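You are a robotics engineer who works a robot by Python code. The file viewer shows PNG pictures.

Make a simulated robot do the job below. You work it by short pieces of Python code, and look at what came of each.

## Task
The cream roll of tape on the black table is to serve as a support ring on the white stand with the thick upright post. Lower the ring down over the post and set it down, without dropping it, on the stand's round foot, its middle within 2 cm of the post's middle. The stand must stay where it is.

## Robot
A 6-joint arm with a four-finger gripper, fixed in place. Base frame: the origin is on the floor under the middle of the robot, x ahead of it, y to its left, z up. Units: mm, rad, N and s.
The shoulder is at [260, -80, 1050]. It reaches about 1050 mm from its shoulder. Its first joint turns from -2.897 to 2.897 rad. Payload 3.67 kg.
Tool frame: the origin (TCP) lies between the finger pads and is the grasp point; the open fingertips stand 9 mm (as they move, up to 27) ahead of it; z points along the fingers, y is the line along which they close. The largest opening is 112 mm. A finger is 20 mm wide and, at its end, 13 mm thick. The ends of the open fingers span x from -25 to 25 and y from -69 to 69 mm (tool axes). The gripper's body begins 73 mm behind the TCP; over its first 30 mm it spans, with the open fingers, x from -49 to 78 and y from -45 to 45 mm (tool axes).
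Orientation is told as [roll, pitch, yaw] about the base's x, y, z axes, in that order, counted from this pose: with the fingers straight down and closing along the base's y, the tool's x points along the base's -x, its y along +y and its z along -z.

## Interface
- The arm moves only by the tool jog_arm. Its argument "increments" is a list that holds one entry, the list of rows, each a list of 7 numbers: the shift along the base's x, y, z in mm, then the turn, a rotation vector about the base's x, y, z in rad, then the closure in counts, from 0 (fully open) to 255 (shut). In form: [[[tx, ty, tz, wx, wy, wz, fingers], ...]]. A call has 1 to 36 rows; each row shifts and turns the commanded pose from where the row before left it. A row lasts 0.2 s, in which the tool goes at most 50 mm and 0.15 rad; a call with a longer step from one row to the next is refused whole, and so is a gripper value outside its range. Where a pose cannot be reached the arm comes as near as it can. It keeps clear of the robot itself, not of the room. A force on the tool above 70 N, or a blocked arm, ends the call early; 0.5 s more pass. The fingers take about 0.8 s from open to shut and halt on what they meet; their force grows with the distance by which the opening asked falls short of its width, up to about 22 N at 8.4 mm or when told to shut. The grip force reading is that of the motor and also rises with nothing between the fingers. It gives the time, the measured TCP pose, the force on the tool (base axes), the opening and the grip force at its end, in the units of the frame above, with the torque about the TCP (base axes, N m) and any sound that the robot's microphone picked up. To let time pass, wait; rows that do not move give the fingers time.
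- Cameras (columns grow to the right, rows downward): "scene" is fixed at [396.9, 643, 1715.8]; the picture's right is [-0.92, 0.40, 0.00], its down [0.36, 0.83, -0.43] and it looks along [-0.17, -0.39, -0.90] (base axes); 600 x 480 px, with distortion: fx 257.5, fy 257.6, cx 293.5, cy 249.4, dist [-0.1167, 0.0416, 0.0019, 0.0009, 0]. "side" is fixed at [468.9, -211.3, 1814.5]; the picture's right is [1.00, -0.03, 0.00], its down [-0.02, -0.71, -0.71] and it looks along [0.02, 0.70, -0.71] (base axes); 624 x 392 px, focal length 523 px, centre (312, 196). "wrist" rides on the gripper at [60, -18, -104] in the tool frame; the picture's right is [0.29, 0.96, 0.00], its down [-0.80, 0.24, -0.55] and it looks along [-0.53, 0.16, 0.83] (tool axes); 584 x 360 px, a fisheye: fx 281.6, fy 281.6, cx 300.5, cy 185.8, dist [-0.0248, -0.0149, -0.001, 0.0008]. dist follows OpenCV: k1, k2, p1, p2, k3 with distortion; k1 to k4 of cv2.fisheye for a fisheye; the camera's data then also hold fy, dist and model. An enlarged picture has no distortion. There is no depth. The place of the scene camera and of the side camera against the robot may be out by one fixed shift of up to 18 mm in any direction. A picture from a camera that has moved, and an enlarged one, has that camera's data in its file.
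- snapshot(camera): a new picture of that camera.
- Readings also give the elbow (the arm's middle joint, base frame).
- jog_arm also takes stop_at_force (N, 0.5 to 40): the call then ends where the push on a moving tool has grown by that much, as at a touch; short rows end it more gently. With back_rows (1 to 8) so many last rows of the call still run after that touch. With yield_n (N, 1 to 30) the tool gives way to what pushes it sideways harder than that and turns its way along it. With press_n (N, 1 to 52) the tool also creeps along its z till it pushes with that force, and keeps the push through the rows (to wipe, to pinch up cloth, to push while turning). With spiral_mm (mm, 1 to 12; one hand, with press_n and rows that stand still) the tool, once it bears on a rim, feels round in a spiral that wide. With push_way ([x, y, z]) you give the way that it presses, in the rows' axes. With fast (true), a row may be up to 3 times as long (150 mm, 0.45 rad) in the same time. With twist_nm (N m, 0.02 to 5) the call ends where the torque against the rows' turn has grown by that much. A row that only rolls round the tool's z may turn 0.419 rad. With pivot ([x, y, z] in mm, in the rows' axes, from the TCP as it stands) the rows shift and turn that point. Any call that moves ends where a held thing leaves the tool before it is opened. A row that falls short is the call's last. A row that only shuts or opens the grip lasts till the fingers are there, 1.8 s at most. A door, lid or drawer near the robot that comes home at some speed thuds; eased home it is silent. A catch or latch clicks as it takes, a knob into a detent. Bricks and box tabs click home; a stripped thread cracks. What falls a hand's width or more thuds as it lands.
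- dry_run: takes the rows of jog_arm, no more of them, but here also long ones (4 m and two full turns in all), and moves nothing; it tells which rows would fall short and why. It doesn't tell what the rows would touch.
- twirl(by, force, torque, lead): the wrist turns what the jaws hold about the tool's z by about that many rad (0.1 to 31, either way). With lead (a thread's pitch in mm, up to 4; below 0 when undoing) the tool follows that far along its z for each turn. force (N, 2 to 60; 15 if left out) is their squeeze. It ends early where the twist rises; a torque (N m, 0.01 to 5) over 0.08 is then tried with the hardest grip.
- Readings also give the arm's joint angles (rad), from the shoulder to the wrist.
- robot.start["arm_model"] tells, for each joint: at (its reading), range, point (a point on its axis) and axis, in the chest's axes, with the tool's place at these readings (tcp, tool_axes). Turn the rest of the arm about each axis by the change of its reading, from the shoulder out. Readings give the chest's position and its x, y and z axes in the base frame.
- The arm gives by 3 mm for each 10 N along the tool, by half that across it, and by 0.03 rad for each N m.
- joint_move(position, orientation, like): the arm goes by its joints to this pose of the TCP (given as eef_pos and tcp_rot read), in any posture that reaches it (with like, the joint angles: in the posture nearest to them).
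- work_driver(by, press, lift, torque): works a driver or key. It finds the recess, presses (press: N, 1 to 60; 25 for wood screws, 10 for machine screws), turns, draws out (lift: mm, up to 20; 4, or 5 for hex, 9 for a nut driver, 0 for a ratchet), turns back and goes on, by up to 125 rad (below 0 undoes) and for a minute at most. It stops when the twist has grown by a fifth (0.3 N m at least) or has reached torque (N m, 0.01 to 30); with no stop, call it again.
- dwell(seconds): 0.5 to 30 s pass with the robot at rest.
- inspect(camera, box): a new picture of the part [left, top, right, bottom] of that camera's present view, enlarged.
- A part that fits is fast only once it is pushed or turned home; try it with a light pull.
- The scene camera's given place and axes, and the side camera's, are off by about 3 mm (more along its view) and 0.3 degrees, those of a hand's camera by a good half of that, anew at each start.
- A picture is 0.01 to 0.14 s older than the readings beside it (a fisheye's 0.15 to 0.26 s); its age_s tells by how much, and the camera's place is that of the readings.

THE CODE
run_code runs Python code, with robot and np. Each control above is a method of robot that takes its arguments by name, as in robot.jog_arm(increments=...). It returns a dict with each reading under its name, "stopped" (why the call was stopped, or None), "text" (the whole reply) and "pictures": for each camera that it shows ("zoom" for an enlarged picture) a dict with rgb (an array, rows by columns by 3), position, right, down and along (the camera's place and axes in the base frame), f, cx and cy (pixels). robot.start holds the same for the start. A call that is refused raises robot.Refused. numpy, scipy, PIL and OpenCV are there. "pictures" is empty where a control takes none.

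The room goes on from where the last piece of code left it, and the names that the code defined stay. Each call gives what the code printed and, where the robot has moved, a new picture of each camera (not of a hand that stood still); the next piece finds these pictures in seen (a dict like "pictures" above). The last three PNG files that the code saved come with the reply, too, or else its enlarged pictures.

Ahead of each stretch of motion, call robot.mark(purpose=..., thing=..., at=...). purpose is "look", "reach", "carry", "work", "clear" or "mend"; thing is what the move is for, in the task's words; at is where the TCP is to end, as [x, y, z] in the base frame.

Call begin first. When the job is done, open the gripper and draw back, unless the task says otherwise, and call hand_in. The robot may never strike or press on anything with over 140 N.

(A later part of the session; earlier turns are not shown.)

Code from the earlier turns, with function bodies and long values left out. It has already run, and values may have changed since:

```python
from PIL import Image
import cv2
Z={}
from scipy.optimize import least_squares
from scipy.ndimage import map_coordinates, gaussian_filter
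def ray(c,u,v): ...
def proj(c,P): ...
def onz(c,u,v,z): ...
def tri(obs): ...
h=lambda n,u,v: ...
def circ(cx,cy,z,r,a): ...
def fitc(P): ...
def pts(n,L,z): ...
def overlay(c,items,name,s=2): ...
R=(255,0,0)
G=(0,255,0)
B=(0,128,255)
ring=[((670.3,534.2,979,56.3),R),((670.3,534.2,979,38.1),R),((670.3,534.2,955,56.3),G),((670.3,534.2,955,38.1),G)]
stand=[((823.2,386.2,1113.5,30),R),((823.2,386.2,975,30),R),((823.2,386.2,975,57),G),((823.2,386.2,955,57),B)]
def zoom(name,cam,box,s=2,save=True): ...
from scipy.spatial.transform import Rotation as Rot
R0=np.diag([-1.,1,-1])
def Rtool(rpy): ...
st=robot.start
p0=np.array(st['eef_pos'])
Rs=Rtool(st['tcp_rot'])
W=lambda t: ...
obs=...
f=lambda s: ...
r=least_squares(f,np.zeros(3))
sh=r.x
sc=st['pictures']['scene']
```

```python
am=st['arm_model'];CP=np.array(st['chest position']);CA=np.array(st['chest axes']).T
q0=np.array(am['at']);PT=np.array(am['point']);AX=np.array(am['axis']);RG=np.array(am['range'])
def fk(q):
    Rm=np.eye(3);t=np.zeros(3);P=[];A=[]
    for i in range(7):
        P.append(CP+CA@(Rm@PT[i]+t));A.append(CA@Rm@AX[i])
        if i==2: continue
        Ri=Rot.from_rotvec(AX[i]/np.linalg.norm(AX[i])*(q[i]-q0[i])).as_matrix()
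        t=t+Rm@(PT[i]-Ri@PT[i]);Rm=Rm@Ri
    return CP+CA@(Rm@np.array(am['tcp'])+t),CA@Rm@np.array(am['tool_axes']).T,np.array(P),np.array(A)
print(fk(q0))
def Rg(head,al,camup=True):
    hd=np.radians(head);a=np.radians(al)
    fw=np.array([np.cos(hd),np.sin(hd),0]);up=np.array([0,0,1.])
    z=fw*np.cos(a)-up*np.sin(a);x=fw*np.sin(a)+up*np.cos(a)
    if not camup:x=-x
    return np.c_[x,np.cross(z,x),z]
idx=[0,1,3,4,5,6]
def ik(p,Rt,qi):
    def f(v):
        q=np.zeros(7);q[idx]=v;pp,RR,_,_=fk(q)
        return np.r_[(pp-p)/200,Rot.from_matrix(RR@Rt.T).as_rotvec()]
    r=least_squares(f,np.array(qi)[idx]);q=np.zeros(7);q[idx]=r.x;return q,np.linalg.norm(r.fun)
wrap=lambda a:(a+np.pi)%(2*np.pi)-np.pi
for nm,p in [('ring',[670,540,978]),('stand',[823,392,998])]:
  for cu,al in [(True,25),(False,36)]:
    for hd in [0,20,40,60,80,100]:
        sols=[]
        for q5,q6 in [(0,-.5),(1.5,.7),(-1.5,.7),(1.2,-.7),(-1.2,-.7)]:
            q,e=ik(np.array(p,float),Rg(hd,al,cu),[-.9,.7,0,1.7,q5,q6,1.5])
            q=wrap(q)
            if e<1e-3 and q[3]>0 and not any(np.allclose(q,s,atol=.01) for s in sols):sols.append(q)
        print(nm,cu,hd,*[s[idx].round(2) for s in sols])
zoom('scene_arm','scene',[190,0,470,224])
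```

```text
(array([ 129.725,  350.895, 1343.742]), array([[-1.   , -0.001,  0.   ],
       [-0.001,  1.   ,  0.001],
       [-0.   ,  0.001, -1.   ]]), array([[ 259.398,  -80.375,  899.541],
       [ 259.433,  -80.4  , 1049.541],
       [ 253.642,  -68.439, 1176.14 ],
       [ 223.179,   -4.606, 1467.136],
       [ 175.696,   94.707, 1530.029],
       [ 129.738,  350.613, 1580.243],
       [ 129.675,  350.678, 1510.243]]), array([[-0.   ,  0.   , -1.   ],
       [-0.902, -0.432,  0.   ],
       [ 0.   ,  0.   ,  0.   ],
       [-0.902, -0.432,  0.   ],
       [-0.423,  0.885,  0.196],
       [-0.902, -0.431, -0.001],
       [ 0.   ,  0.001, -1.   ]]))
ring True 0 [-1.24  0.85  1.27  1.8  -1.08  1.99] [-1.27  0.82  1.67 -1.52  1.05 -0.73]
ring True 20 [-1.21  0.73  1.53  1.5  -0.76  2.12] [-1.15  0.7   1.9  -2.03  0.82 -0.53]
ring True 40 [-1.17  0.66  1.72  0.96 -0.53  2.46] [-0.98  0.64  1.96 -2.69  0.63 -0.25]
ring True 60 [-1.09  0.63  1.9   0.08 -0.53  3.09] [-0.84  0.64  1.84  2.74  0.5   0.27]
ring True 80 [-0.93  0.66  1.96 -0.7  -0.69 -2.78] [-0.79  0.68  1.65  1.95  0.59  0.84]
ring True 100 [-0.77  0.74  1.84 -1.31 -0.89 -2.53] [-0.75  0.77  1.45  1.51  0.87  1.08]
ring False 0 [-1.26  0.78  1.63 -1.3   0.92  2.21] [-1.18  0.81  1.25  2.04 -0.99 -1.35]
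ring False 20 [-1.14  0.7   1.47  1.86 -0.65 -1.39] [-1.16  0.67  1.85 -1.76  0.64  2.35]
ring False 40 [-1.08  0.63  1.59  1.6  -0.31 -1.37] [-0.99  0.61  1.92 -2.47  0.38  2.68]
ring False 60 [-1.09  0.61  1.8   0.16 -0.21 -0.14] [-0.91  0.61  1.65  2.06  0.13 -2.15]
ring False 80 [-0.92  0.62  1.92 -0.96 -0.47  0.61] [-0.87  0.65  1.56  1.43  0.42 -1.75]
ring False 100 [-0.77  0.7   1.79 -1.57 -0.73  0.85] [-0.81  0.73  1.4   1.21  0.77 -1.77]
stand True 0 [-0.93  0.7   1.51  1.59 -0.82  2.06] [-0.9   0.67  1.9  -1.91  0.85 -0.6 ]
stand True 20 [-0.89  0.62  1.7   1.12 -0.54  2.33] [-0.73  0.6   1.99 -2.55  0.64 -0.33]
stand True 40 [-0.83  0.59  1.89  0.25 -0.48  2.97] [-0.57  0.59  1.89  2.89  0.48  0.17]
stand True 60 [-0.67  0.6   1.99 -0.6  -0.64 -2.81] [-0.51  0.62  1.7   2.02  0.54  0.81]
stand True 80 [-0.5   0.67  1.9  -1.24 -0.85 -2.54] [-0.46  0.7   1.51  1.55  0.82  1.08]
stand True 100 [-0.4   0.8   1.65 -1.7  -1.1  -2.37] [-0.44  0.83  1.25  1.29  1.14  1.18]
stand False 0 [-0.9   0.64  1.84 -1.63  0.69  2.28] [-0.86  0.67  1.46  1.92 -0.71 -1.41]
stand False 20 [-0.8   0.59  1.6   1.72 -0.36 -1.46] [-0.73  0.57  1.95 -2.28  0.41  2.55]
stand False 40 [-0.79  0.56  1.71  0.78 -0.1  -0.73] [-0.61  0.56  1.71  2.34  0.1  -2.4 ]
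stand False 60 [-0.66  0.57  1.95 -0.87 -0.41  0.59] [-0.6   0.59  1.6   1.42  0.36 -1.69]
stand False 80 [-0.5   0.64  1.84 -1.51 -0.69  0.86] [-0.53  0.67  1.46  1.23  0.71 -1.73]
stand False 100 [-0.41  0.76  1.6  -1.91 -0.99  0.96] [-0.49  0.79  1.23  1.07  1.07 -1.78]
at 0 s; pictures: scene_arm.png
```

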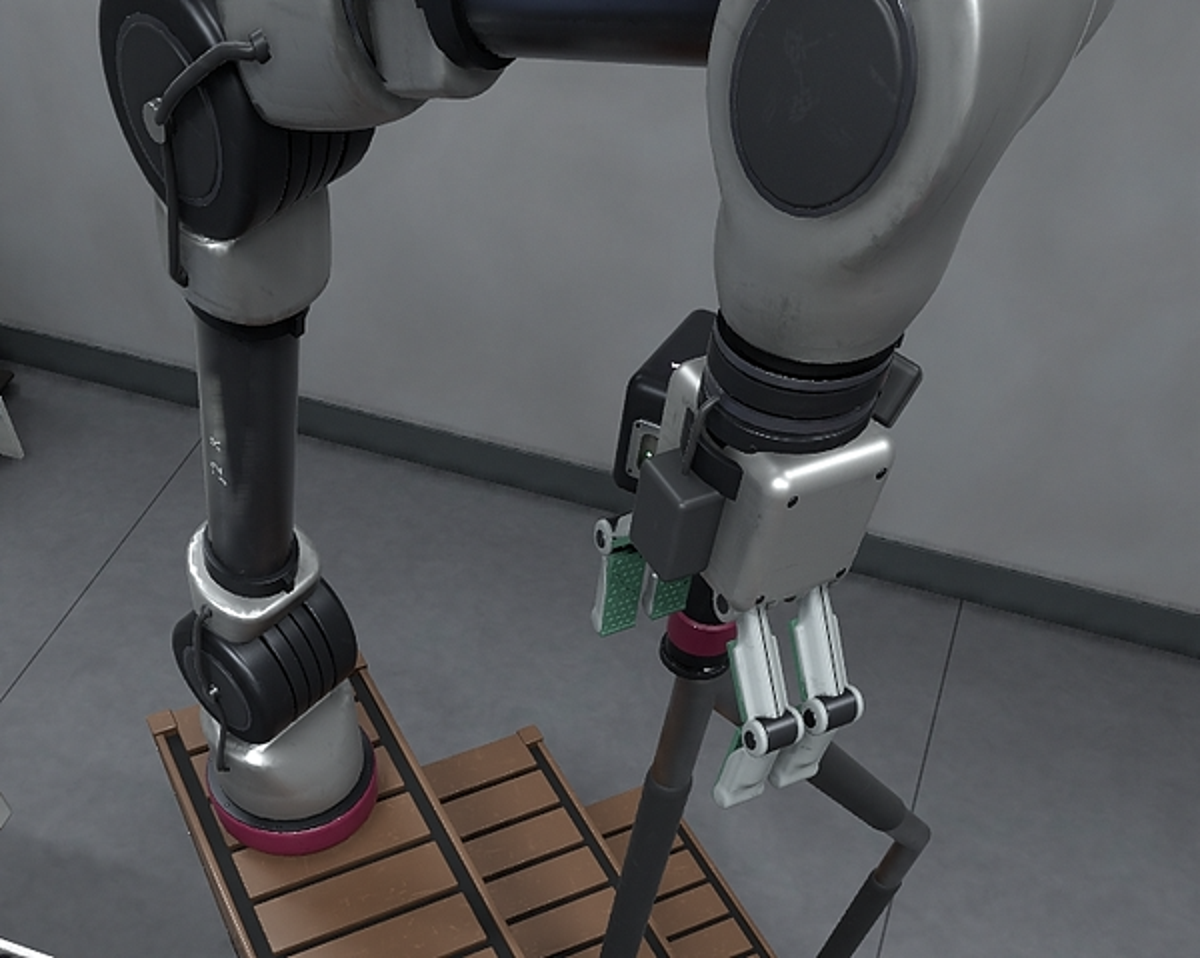

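```python
def edgefit(c,cx,cy,z,r,angs,w=2.5,sign=0,ch=None,it=2):
    g=c['rgb'].astype(float); g=g.mean(2) if ch is None else g[...,ch]
    g=gaussian_filter(g,0.7)
    for k in range(it):
        out=[];uv=[]
        for a in np.radians(angs):
            rs=np.linspace(r-w,r+w,101)
            P=np.c_[cx+rs*np.cos(a),cy+rs*np.sin(a),np.full(101,z)]
            p=proj(c,P)
            if p.min()<1 or p[:,0].max()>g.shape[1]-2 or p[:,1].max()>g.shape[0]-2: continue
            v=map_coordinates(g,[p[:,1]-.5,p[:,0]-.5],order=3)
            d=np.gradient(v); d=np.abs(d) if sign==0 else d*sign
            i=np.argmax(d)
            if 2<i<98: out.append(P[i]);uv.append(p[i])
        out=np.array(out);uv=np.array(uv)
        for j in range(3):
            cx,cy,r,s=fitc(out);e=np.abs(np.hypot(out[:,0]-cx,out[:,1]-cy)-r);m=e<max(2.2*s,.1);out=out[m];uv=uv[m]
    return np.array([cx,cy,r,s,len(out)]),uv
for n in ['side_ring','scene_ring']:
    print(n,edgefit(Z[n],670.3,534.2,979,55.8,np.arange(0,320,4),sign=-1)[0],edgefit(Z[n],670.3,534.2,979,37.5,np.arange(0,360,4),w=2,sign=1)[0])
def mkrows(poses,p,Rc,g):
    rows=[]
    for i,(pp,RR) in enumerate(poses):
        gi=g[i] if np.ndim(g) else g
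        rows.append([*map(float,pp-p),*map(float,Rot.from_matrix(RR@Rc.T).as_rotvec()),float(gi)]);p=pp;Rc=RR
    return rows
def ease(n,k=3):
    v=np.minimum(1,np.minimum(np.arange(1,n+1),np.arange(n,0,-1))/(k+1));return np.cumsum(v)/v.sum()
def bez(C,ss):
    from scipy.special import comb
    C=np.array(C,float);n=len(C)-1;t=np.linspace(0,1,600)
    P=sum(comb(n,i)*(t**i*(1-t)**(n-i))[:,None]*C[i] for i in range(n+1))
    L=np.r_[0,np.cumsum(np.linalg.norm(np.diff(P,axis=0),axis=1))];L/=L[-1]
    return np.stack([np.interp(ss,L,P[:,k]) for k in range(3)],-1)
def slerp(Ra,Rb,s): return Rot.from_rotvec(Rot.from_matrix(Rb@Ra.T).as_rotvec()*s).as_matrix()@Ra
RG1=Rg(90,25)
pre=np.array([670,462,1022.])
ss=ease(19)
P=bez([p0,[420,380,1290],[660,390,1130],pre],ss)
poses=[(P[i],slerp(Rs,RG1,ss[i])) for i in range(len(ss))]
rows=mkrows(poses,p0,Rs,0)
def postclear(q,post=(823,392,1115)):
    pp,RR,PP,AA=fk(q)
    d=PP[5]-PP[4];fe=PP[4]+AA[4]*(d@AA[4]);off=(fe-PP[5]);off/=np.linalg.norm(off)
    segs=[(pp-RR[:,2]*73,PP[5]-RR[:,2]*30,55),(PP[5],fe+off*20,58),(PP[4],fe,45)]
    out=[]
    for a,b,r in segs:
        X=a+np.linspace(0,1,20)[:,None]*(b-a)
        dr=np.maximum(np.hypot(X[:,0]-post[0],X[:,1]-post[1])-31,0);dz=np.maximum(X[:,2]-post[2],0)
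        out.append(np.hypot(dr,dz).min()-r)
    return np.round(out),fe.round()
q=q0.copy()
for pp,RR in poses+[(np.array([670,540,978.]),RG1),(np.array([670,540,1170.]),RG1),(np.array([823,392,1170.]),Rg(80,25)),(np.array([823,392,998.]),Rg(80,25))]:
    q,e=ik(pp,RR,q);print(pp.round(),q[idx].round(2),round(e,4),*postclear(q))
A=np.array(rows);print(np.linalg.norm(A[:,:3],axis=1).max(),np.linalg.norm(A[:,3:6],axis=1).max())
full=mkrows(poses+[(np.array([670,540,978.]),RG1),(np.array([670,540,1170.]),RG1),(np.array([823,392,1170.]),Rg(80,25)),(np.array([823,392,998.]),Rg(80,25))],p0,Rs,0)
print(robot.dry_run(increments=[full])['text'])
```

```text
side_ring [670.739 534.63   55.953   0.077  80.   ] [670.756 534.57   37.892   0.065  87.   ]
scene_ring [669.414 533.348  55.932   0.054  74.   ] [669.425 533.372  37.885   0.04   87.   ]
[ 141.  355. 1341.] [-1.98  0.09  1.29  0.01  1.74  2.01] 0.0 [661. 738. 747.] [  82.  324. 1578.]
[ 162.  356. 1337.] [-1.93  0.06  1.33  0.02  1.69  2.  ] 0.0 [639. 714. 740.] [ 107.  322. 1575.]
[ 192.  359. 1330.] [-1.85  0.02  1.4   0.05  1.62  1.99] 0.0 [606. 679. 727.] [ 145.  319. 1569.]
[ 232.  362. 1320.] [-1.73 -0.02  1.47  0.1   1.52  1.96] 0.0 [562. 632. 699.] [ 194.  315. 1558.]
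[ 272.  366. 1308.] [-1.61 -0.05  1.53  0.15  1.43  1.92] 0.0 [519. 586. 658.] [ 242.  311. 1546.]
[ 312.  369. 1295.] [-1.49 -0.06  1.59  0.22  1.34  1.87] 0.0 [475. 541. 613.] [ 290.  307. 1532.]
[ 350.  373. 1280.] [-1.37 -0.06  1.63  0.3   1.26  1.81] 0.0 [432. 496. 568.] [ 337.  302. 1516.]
[ 389.  377. 1264.] [-1.26 -0.05  1.66  0.39  1.19  1.75] 0.0 [388. 453. 522.] [ 383.  298. 1497.]
[ 426.  381. 1246.] [-1.15 -0.02  1.69  0.48  1.13  1.68] 0.0 [346. 410. 477.] [ 428.  293. 1477.]
[ 463.  385. 1227.] [-1.05  0.02  1.71  0.58  1.07  1.61] 0.0 [303. 369. 431.] [ 473.  288. 1454.]
[ 499.  390. 1207.] [-0.96  0.07  1.72  0.69  1.02  1.54] 0.0 [261. 328. 385.] [ 516.  282. 1428.]
[ 534.  395. 1184.] [-0.88  0.12  1.73  0.81  0.97  1.47] 0.0 [219. 289. 339.] [ 557.  276. 1399.]
[ 567.  402. 1160.] [-0.81  0.19  1.73  0.93  0.93  1.4 ] 0.0 [179. 251. 294.] [ 595.  271. 1367.]
[ 598.  410. 1134.] [-0.75  0.26  1.73  1.06  0.89  1.32] 0.0 [141. 214. 249.] [ 631.  267. 1331.]
[ 627.  420. 1105.] [-0.71  0.34  1.72  1.2   0.86  1.24] 0.0 [107. 180. 203.] [ 662.  264. 1292.]
[ 651.  434. 1074.] [-0.68  0.43  1.72  1.36  0.83  1.15] 0.0 [ 82. 145. 159.] [ 688.  264. 1248.]
[ 664.  446. 1048.] [-0.66  0.49  1.72  1.48  0.81  1.08] 0.0 [ 71. 115. 129.] [ 701.  266. 1212.]
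[ 669.  456. 1031.] [-0.66  0.54  1.72  1.58  0.8   1.02] 0.0 [ 67.  95. 111.] [ 706.  270. 1187.]
[ 670.  462. 1022.] [-0.67  0.56  1.72  1.63  0.79  0.99] 0.0 [ 67.  86. 103.] [ 708.  272. 1174.]
[670. 540. 978.] [-0.76  0.72  1.56  1.7   0.72  0.99] 0.0 [67. 26. 48.] [ 708.  350. 1130.]
[ 670.  540. 1170.] [-0.82  0.47  1.42  1.26  0.71  1.59] 0.0 [109. 148. 207.] [ 668.  355. 1332.]
[ 823.  392. 1170.] [-0.5   0.49  1.38  1.25  0.84  1.55] 0.0 [ 38. 182. 222.] [ 792.  209. 1332.]
[823. 392. 998.] [-0.46  0.7   1.51  1.55  0.82  1.08] 0.0 [-20. 106. 120.] [ 822.  201. 1153.]
41.69854282114576 0.11640250987044831
every row is in reach
at 0 s; pictures: scene, wrist, side
```

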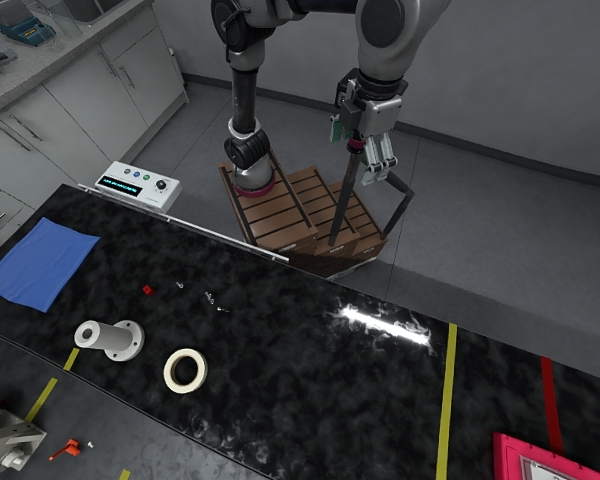

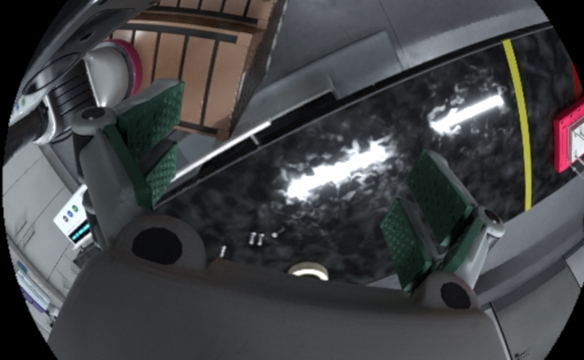

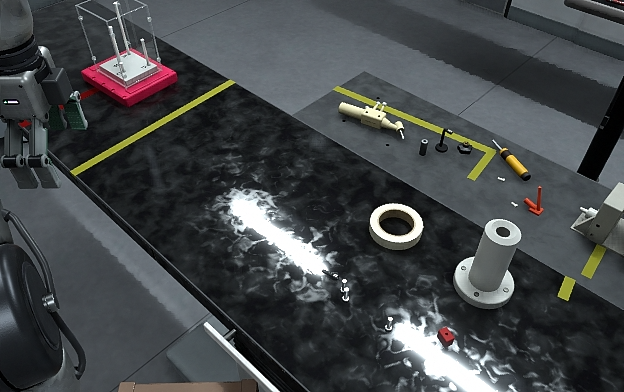

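```python
HD=88;RG1=Rg(HD,25)
fw=np.array([np.cos(np.radians(HD)),np.sin(np.radians(HD)),0]);lf=np.array([-fw[1],fw[0],0]);up=np.array([0,0,1.])
pre=np.array([670,540,1018.])-75*fw
ss=ease(19)
P=bez([p0,[420,380,1290],[655,400,1125],pre],ss)
poses=[(P[i],slerp(Rs,RG1,ss[i])) for i in range(len(ss))]
robot.mark(purpose='reach',thing='cream roll of tape',at=[670,532,978])
r=robot.jog_arm(increments=[mkrows(poses,p0,Rs,0)]);print(r['text']);cmd=pre.copy()
```

```text
time: 5.1
eef_pos: [667.4, 466.9, 1021.7]
tcp_rot: [0.0, 1.132, -1.608]
wrist_force: [0.3, -0.2, 0.2]
moment: [0.0, 0.03, 0.0]
grip_width: 112.1
gripper_force: 0.1
joint angles: [-0.682, 0.543, 0.0, 1.745, 1.679, 0.754, 0.972]
elbow: [457.2, 80.7, 1392.3]
joints allow a turn about the tool's z of: [1.92, -3.84]
chest position: [260.7, 1.4, 1048.0]
chest axes: [[1.0, 0.0, -0.0015], [0.0, 1.0, -0.0007], [0.0015, 0.0007, 1.0]]
at 5 s; pictures: scene, wrist, side
```

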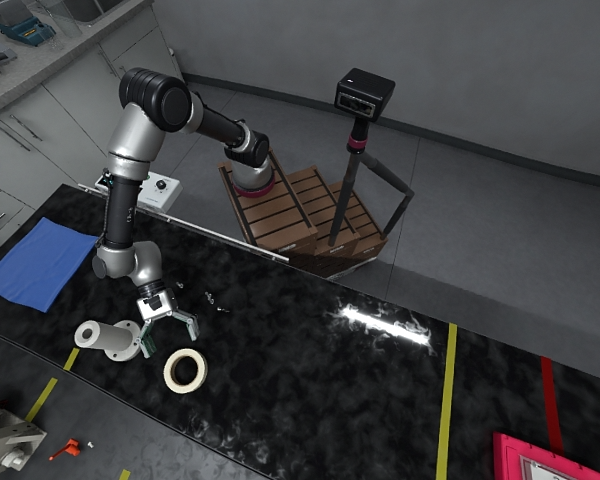

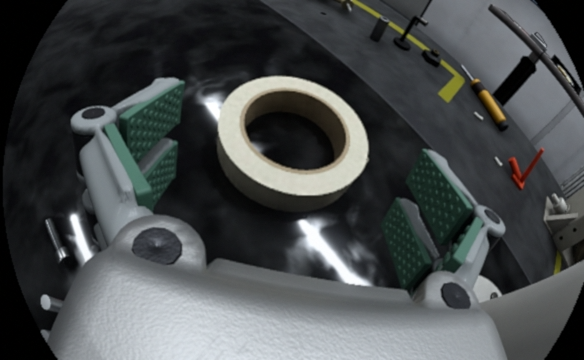

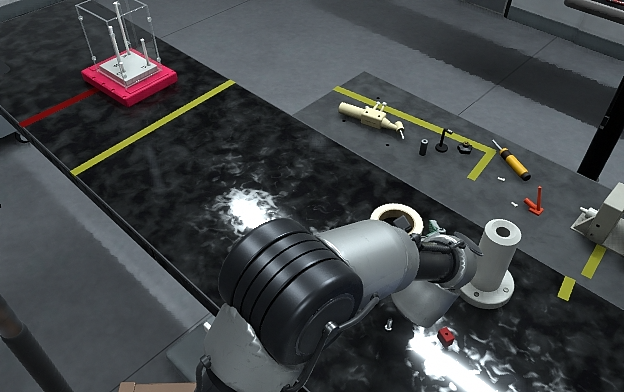

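```python
zoom('w1','wrist',[130,50,470,260]);zoom('s1','scene',[65,225,235,400]);zoom('s1b','scene',[120,280,220,360])
print({k:v for k,v in Z['w1'].items() if k!='rgb'})
print({k:v for k,v in Z['s1'].items() if k!='rgb'})
```

```text
{'position': array([ 646.3,  399.5, 1119.6]), 'right': array([0.961, 0.085, 0.262]), 'down': array([ 0.208, -0.848, -0.487]), 'along': array([ 0.18 ,  0.523, -0.833]), 'f': 370.6, 'cx': 293.0, 'cy': 350.1, 'age_s': 0.231}
{'position': array([ 396.9,  643. , 1715.8]), 'right': array([-0.915,  0.402,  0.   ]), 'down': array([ 0.363,  0.827, -0.428]), 'along': array([-0.172, -0.392, -0.904]), 'f': 649.2, 'cx': 688.1, 'cy': 67.6, 'age_s': 0.027}
at 5 s; pictures: w1.png, s1.png, s1b.png
```

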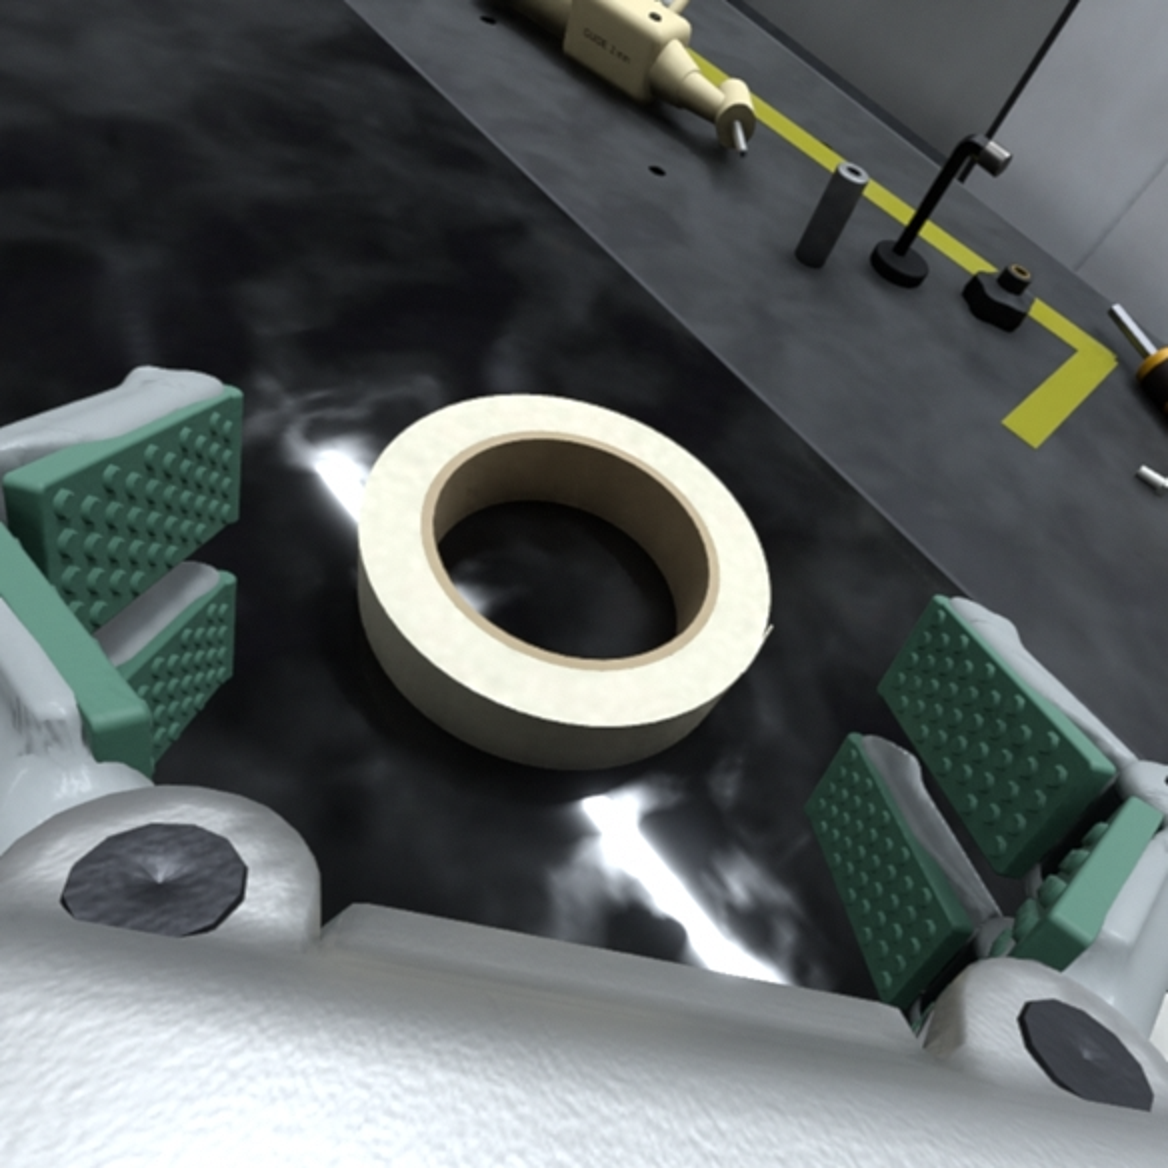

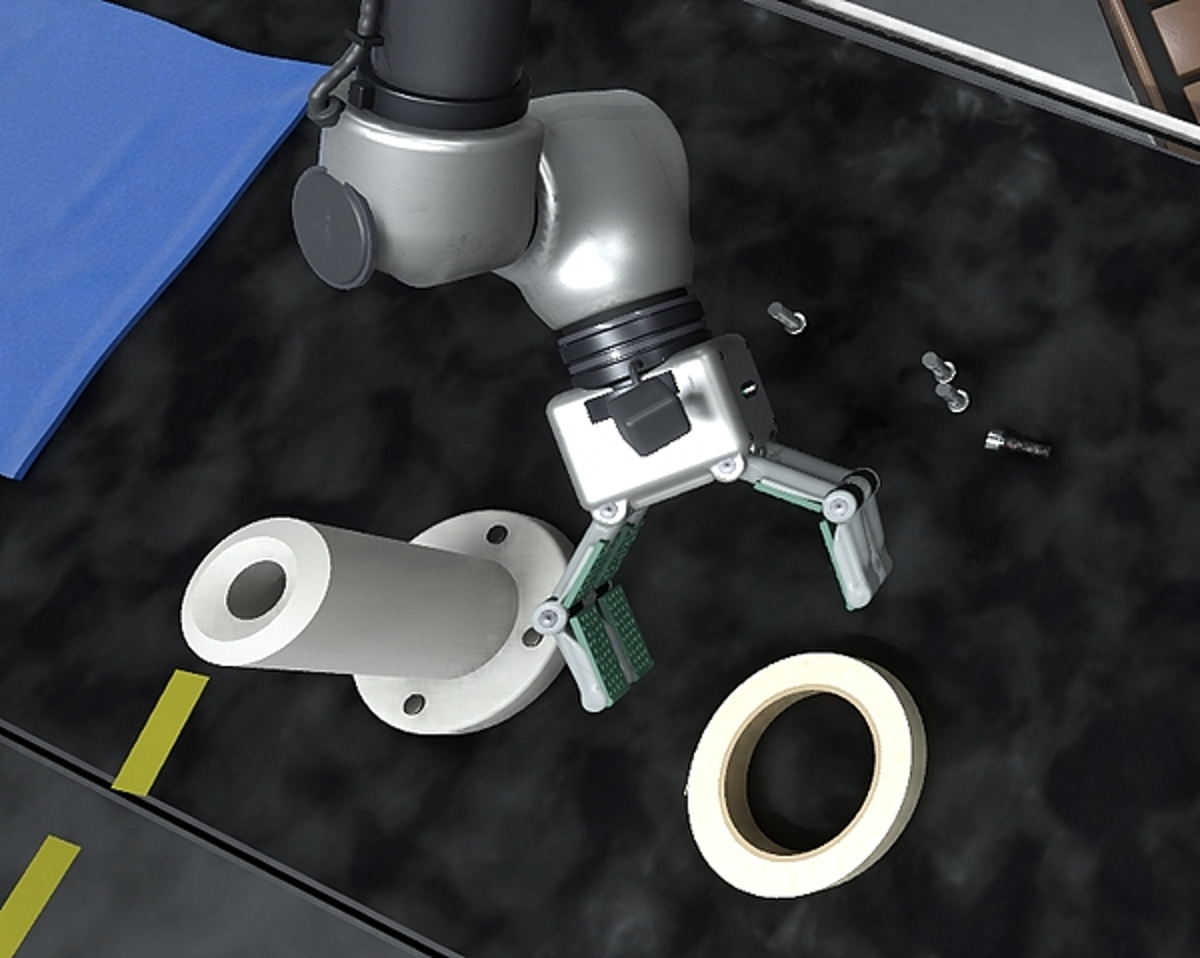

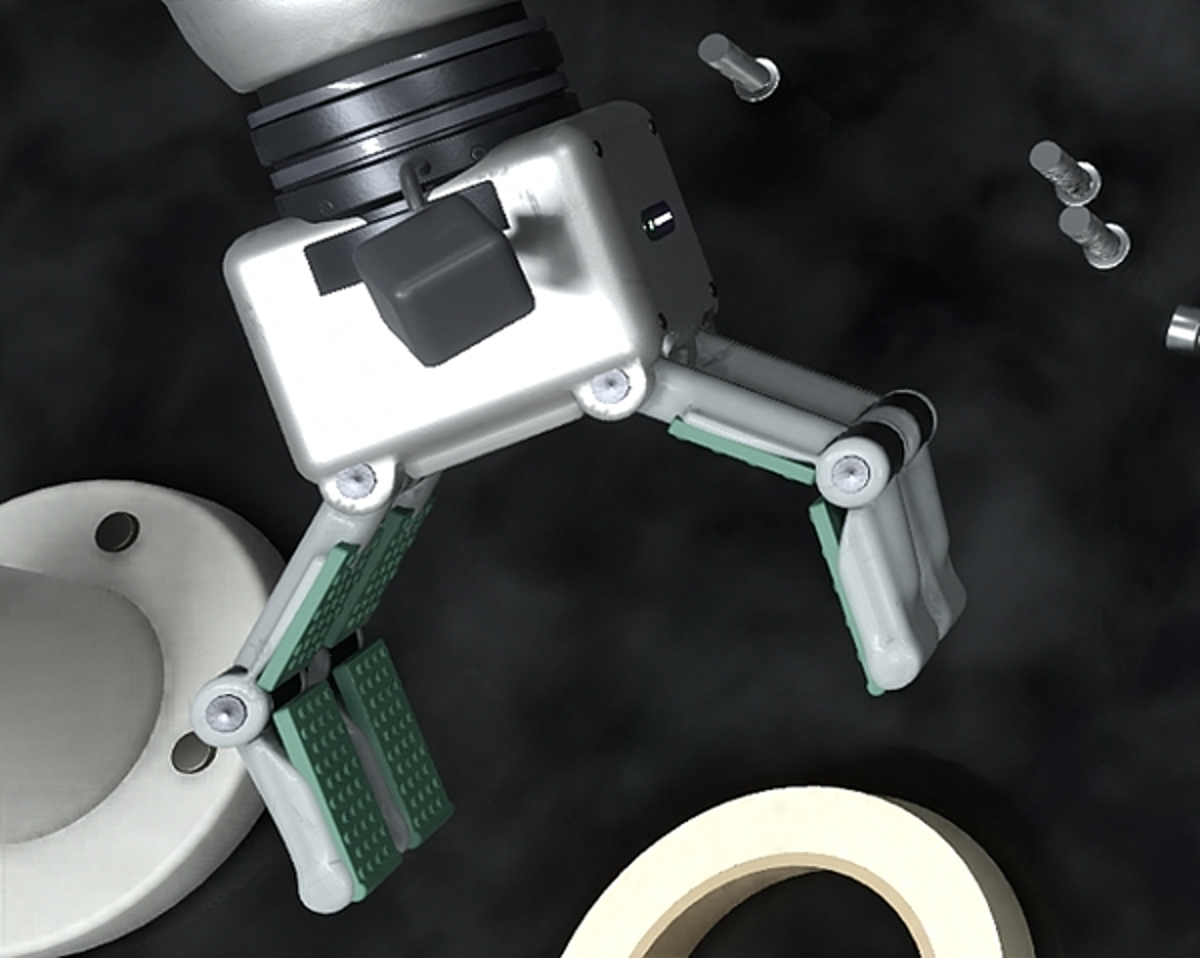

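```python
p1=np.array(r['eef_pos']);R1=Rtool(r['tcp_rot']);print(R1,RG1)
W1=lambda t:p1+np.array(t,float)@R1.T
padobs=[((242,391),(25,-56,9)),((239,519),(5,-56,9)),((235,575),(-5,-56,9)),((233,675),(-25,-56,9)),((938,597),(25,56,9)),((878,690),(5,56,9)),((851,735),(-5,56,9)),((805,808),(-25,56,9))]
c=Z['w1']
for u,t in padobs: print(u,proj(c,W1(t))*2)
f=lambda s:np.concatenate([proj(c,W1(np.array(t)+s))*2-np.array(u) for u,t in padobs])
o=least_squares(f,np.zeros(3));print('pads apparent shift (tool)',o.x,R1@o.x,o.fun);wsh=o.x
for z in [968,971,974,977]:
    g=fitc(pts('w1',[(359,540),(530,394),(770,590),(600,726)],z))
    print(z,edgefit(c,g[0],g[1],z,g[2],np.r_[0:140:4,200:320:4],sign=-1)[0],edgefit(c,g[0],g[1],z,g[2]*38/56-.4,np.arange(0,360,4),w=1.8,sign=1)[0])
so=[((453,808),(-25,56,9)),((414,850),(-5,56,9)),((399,858),(5,56,9)),((360,900),(25,56,9)),((872,694),(25,-56,9)),((226,713),(26,69,-40)),((850,474),(26,-69,-40))]
for dz in [2,5,8]:
    f=lambda s:np.concatenate([proj(Z['s1b'],W1(t)+np.r_[s,dz])*2-np.array(u) for u,t in so])
    o=least_squares(f,np.zeros(2));print(dz,o.x,'ring',np.array([669.4,533.35,979])-np.r_[o.x,dz],o.fun.round())
```

```text
[[ 0.016  0.999  0.034]
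 [ 0.425 -0.037  0.905]
 [ 0.905  0.    -0.425]] [[ 0.015  0.999  0.032]
 [ 0.422 -0.035  0.906]
 [ 0.906 -0.    -0.423]]
(242, 391) [263.849 396.259]
(239, 519) [256.419 525.455]
(235, 575) [253.189 581.626]
(233, 675) [247.504 680.486]
(938, 597) [952.358 600.946]
(878, 690) [891.707 696.726]
(851, 735) [864.828 739.173]
(805, 808) [816.748 815.1  ]
pads apparent shift (tool) [ 0.128 -2.832  0.255] [-2.819  0.39   0.008] [ 2.117 -2.106 -0.533  0.106  1.011  0.698 -1.31   0.266 -0.767 -1.831 -0.365  1.626  0.23  -0.639 -0.989  2.785]
968 [672.183 545.914  58.849   0.11   65.   ] [672.086 545.76   39.561   0.054  82.   ]
971 [671.671 543.016  57.683   0.106  65.   ] [671.575 542.863  38.778   0.051  82.   ]
974 [671.157 540.12   56.518   0.104  65.   ] [671.061 539.971  37.993   0.054  82.   ]
977 [670.644 537.22   55.351   0.101  65.   ] [670.553 537.074  37.212   0.051  80.   ]
2 [-2.716 -5.181] ring [672.116 538.531 977.   ] [-1.  3.  5. -7.  2.  2.  4. -5. -6.  4. -2.  0. -2.  2.]
5 [-4.009 -4.385] ring [673.409 537.735 974.   ] [-1.  4.  4. -6.  1.  3.  3. -4. -4.  4. -3. -0. -0.  1.]
8 [-5.302 -3.589] ring [674.702 536.939 971.   ] [-1.  4.  4. -6.  1.  3.  2. -3. -2.  3. -5. -0.  1. -0.]
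at 5 s; pictures: none, as the robot has not moved
```

```python
q=np.array(r['joint angles']);pp,RR,PP,AA=fk(q);print(pp,p1)
dd=p1-pp+np.array([-4,-4.4,5])
fe=PP[4]+AA[4]*((PP[5]-PP[4])@AA[4]);off=(fe-PP[5]);off/=np.linalg.norm(off)
def circ3(c,n,rr):
    a=np.linspace(0,2*np.pi,90);u=np.cross(n,[0,0,1.]);u/=np.linalg.norm(u);v=np.cross(n,u);return c+rr*(np.cos(a)[:,None]*u+np.sin(a)[:,None]*v)
overlay(Z['s1'],[(circ3(fe+dd+off*45,off,30),R),(circ3(fe+dd,off,45),G),(circ3(PP[5]+dd,off,45),B),(circ3(PP[5]+dd-off*45,off,30),R)],'o1.png')
RC=np.array([673.8,538.6,980.])
qg,e=ik(RC+3*fw-(p1-pp),RG1,q);print(postclear(qg,(826.7-(p1-pp)[0],391-(p1-pp)[1],1115-(p1-pp)[2])))
```

```text
[ 665.131  466.199 1023.296] [ 667.4  466.9 1021.7]
(array([72., 32., 53.]), array([ 703.,  349., 1133.]))
at 5 s; pictures: o1.png
```

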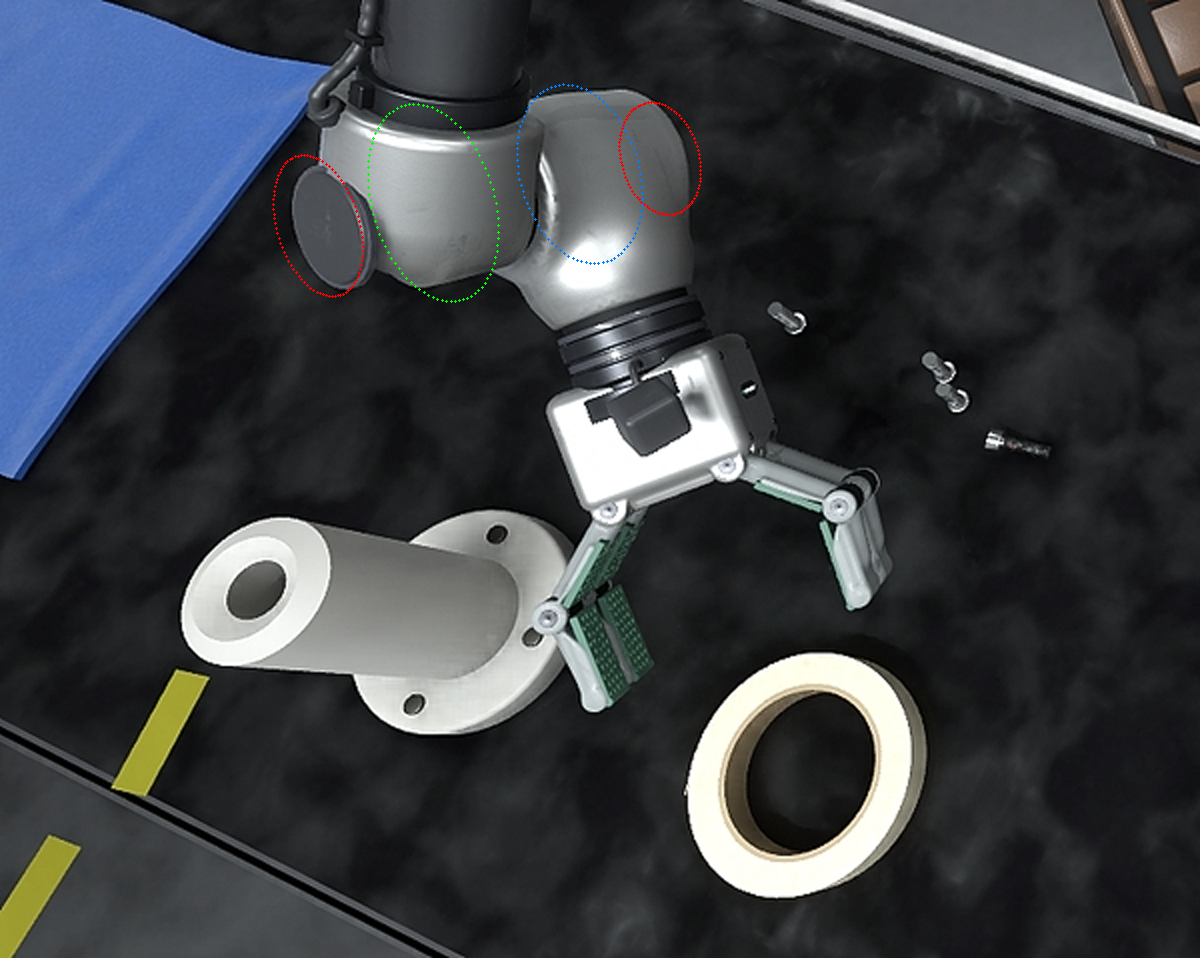

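```python
tg=RC-27*fw+np.array([0,0,3.5])
ss=ease(6,2)
P=bez([p1,tg-22*fw+up*6,tg],ss)
r=robot.jog_arm(increments=[mkrows([(p,RG1) for p in P],p1,RG1,0)]);print(tg,r['text'])
zoom('w2','wrist',[130,50,470,260]);zoom('s2','scene',[125,305,240,400])
```

```text
[672.858 511.616 983.5  ] time: 7.4
eef_pos: [673.1, 510.3, 981.9]
tcp_rot: [0.0, 1.132, -1.608]
wrist_force: [-0.3, -0.3, 0.6]
moment: [0.01, -0.01, 0.03]
grip_width: 112.1
gripper_force: 0.1
joint angles: [-0.728, 0.663, 0.0, 1.655, 1.745, 0.726, 0.922]
elbow: [479.4, 114.8, 1357.2]
joints allow a turn about the tool's z of: [2.094, -3.84]
chest position: [260.7, 1.6, 1048.0]
chest axes: [[1.0, 0.0, -0.0016], [0.0, 1.0, -0.0008], [0.0016, 0.0008, 1.0]]
at 7 s; pictures: scene, wrist, side, w2.png, s2.png
```

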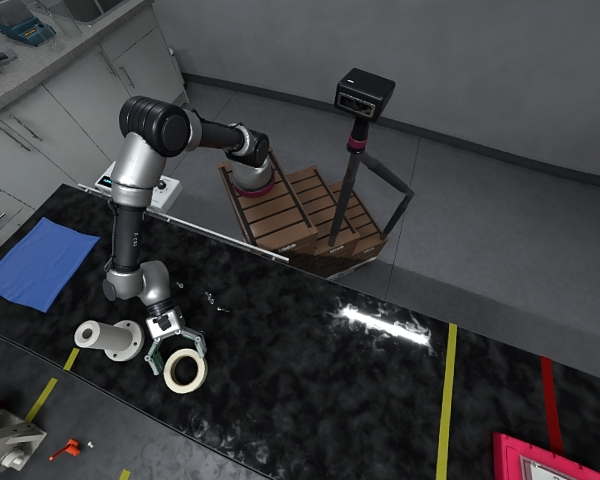

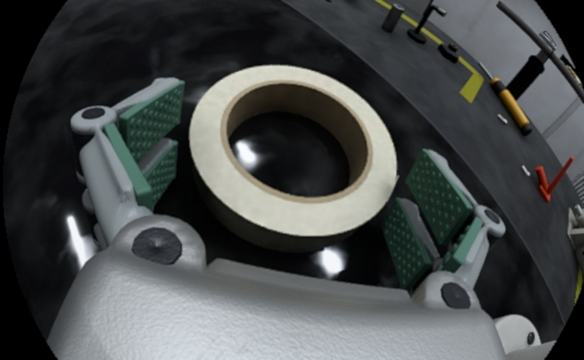

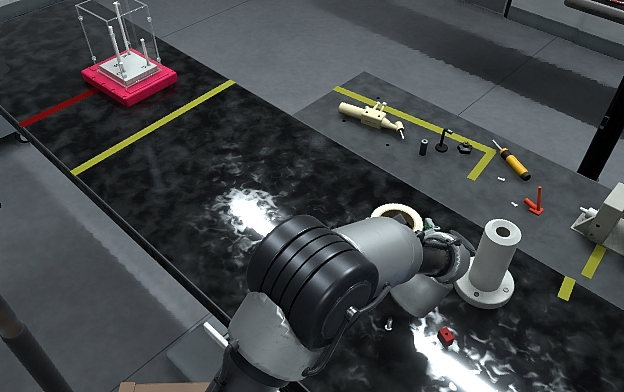

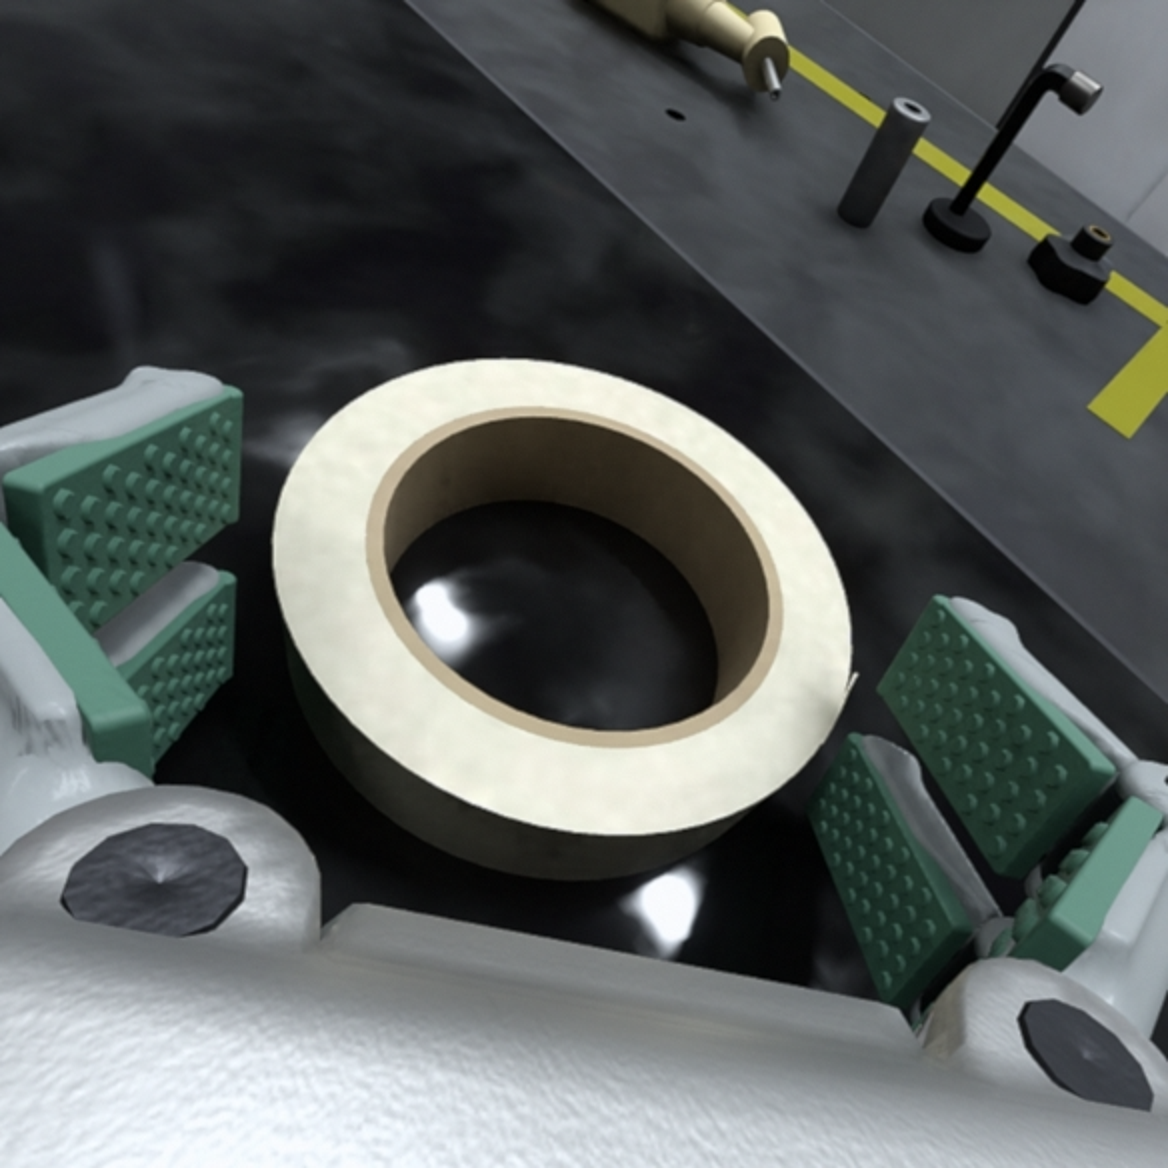

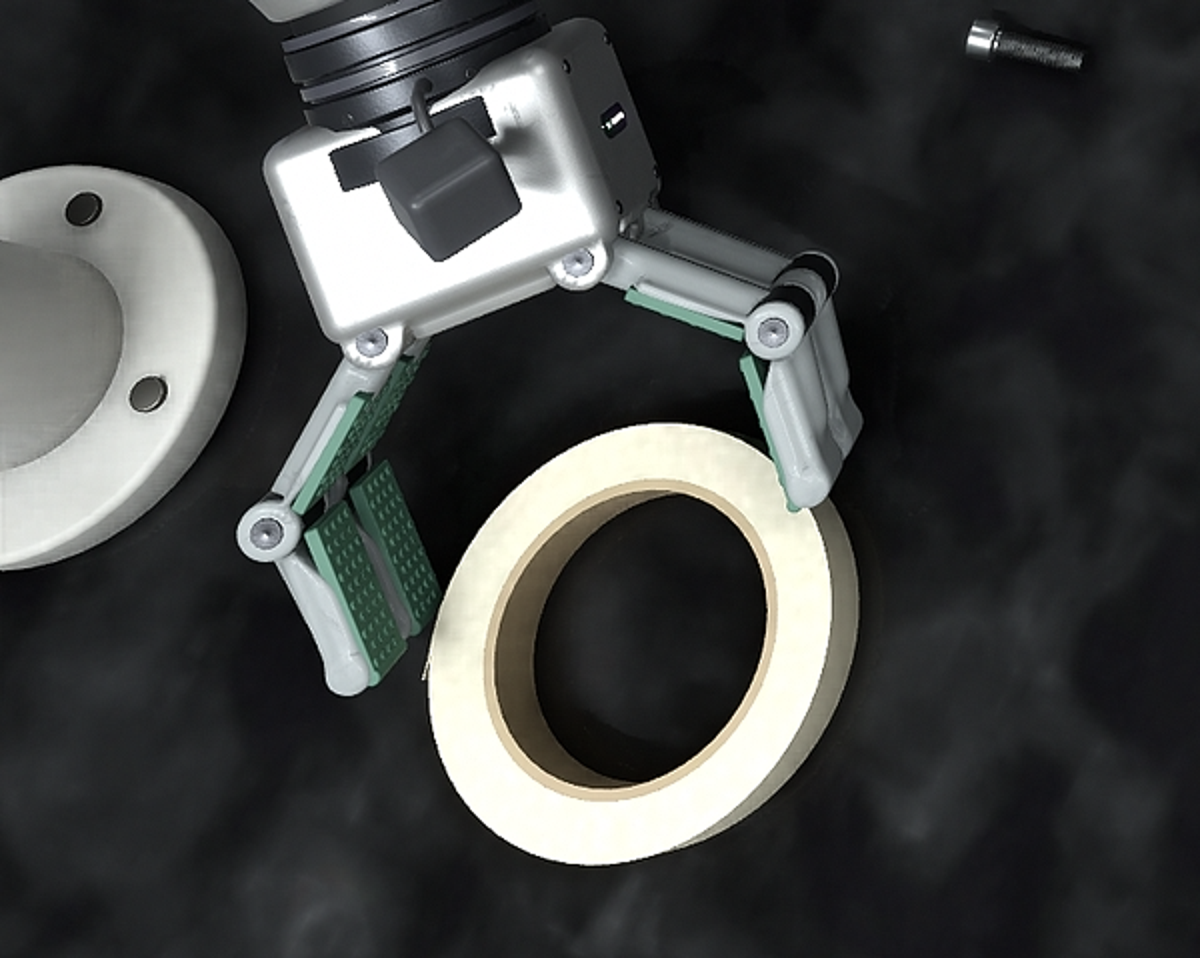

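```python
p2=np.array(r['eef_pos']);R2=Rtool(r['tcp_rot'])
def wc(n,Rt):
    c=dict(Z[n]);c['position']=c['position']-Rt@wsh;return c
c=wc('w2',R2)
for z in [973,974,975,976]:
    L=np.array([(273,540),(510,358),(851,640),(625,833)])/2
    g=fitc(onz(c,L[:,0],L[:,1],z))
    a=edgefit(c,g[0],g[1],z,g[2],np.r_[0:320:4],sign=-1)[0];b=edgefit(c,g[0],g[1],z,g[2]*38/56-.4,np.arange(0,360,4),w=1.8,sign=1)[0]
    d=np.r_[a[:2],z]-p2
    print(z,a,b,'fw',d@fw,'left',d@lf)
```

```text
973 [674.891 539.19   57.191   0.11   80.   ] [674.747 539.081  38.573   0.061  84.   ] fw 28.93488192550184 left -0.7818596014073949
974 [674.698 538.26   56.659   0.11   80.   ] [674.55  538.149  38.215   0.063  85.   ] fw 27.99858114972401 left -0.6207520118864538
975 [674.503 537.328  56.125   0.109  80.   ] [674.359 537.22   37.856   0.061  85.   ] fw 27.060495374830843 left -0.45918646701189914
976 [674.31  536.398  55.592   0.108  80.   ] [674.169 536.291  37.493   0.059  84.   ] fw 26.12395752110111 left -0.2989004708379905
at 7 s; pictures: none, as the robot has not moved
```

```python
d=30*fw-0.4*lf-0.7*up
robot.mark(purpose='reach',thing='cream roll of tape',at=[float(x) for x in (p2+d).round()])
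rows=[[*map(float,d*k),0,0,0,0] for k in [1/6,1/6,1/6,1/8,1/8,1/8,1/8]]
r=robot.jog_arm(increments=[rows],stop_at_force=6);print(p2+d,r['text'])
zoom('w3','wrist',[130,50,470,260]);zoom('s3','scene',[125,312,240,407])
```

```text
[674.547 540.268 981.2  ] time: 9.3
eef_pos: [673.5, 536.5, 981.0]
tcp_rot: [0.0, 1.132, -1.608]
wrist_force: [0.9, -1.1, 0.9]
moment: [0.03, -0.01, 0.02]
grip_width: 112.1
gripper_force: 0.1
joint angles: [-0.764, 0.696, 0.0, 1.585, 1.733, 0.693, 0.97]
elbow: [480.3, 130.8, 1349.4]
joints allow a turn about the tool's z of: [1.92, -3.84]
chest position: [260.7, 1.7, 1048.0]
chest axes: [[1.0, 0.0, -0.0015], [0.0, 1.0, -0.0009], [0.0015, 0.0009, 1.0]]
at 9 s; pictures: scene, wrist, side, w3.png, s3.png
```

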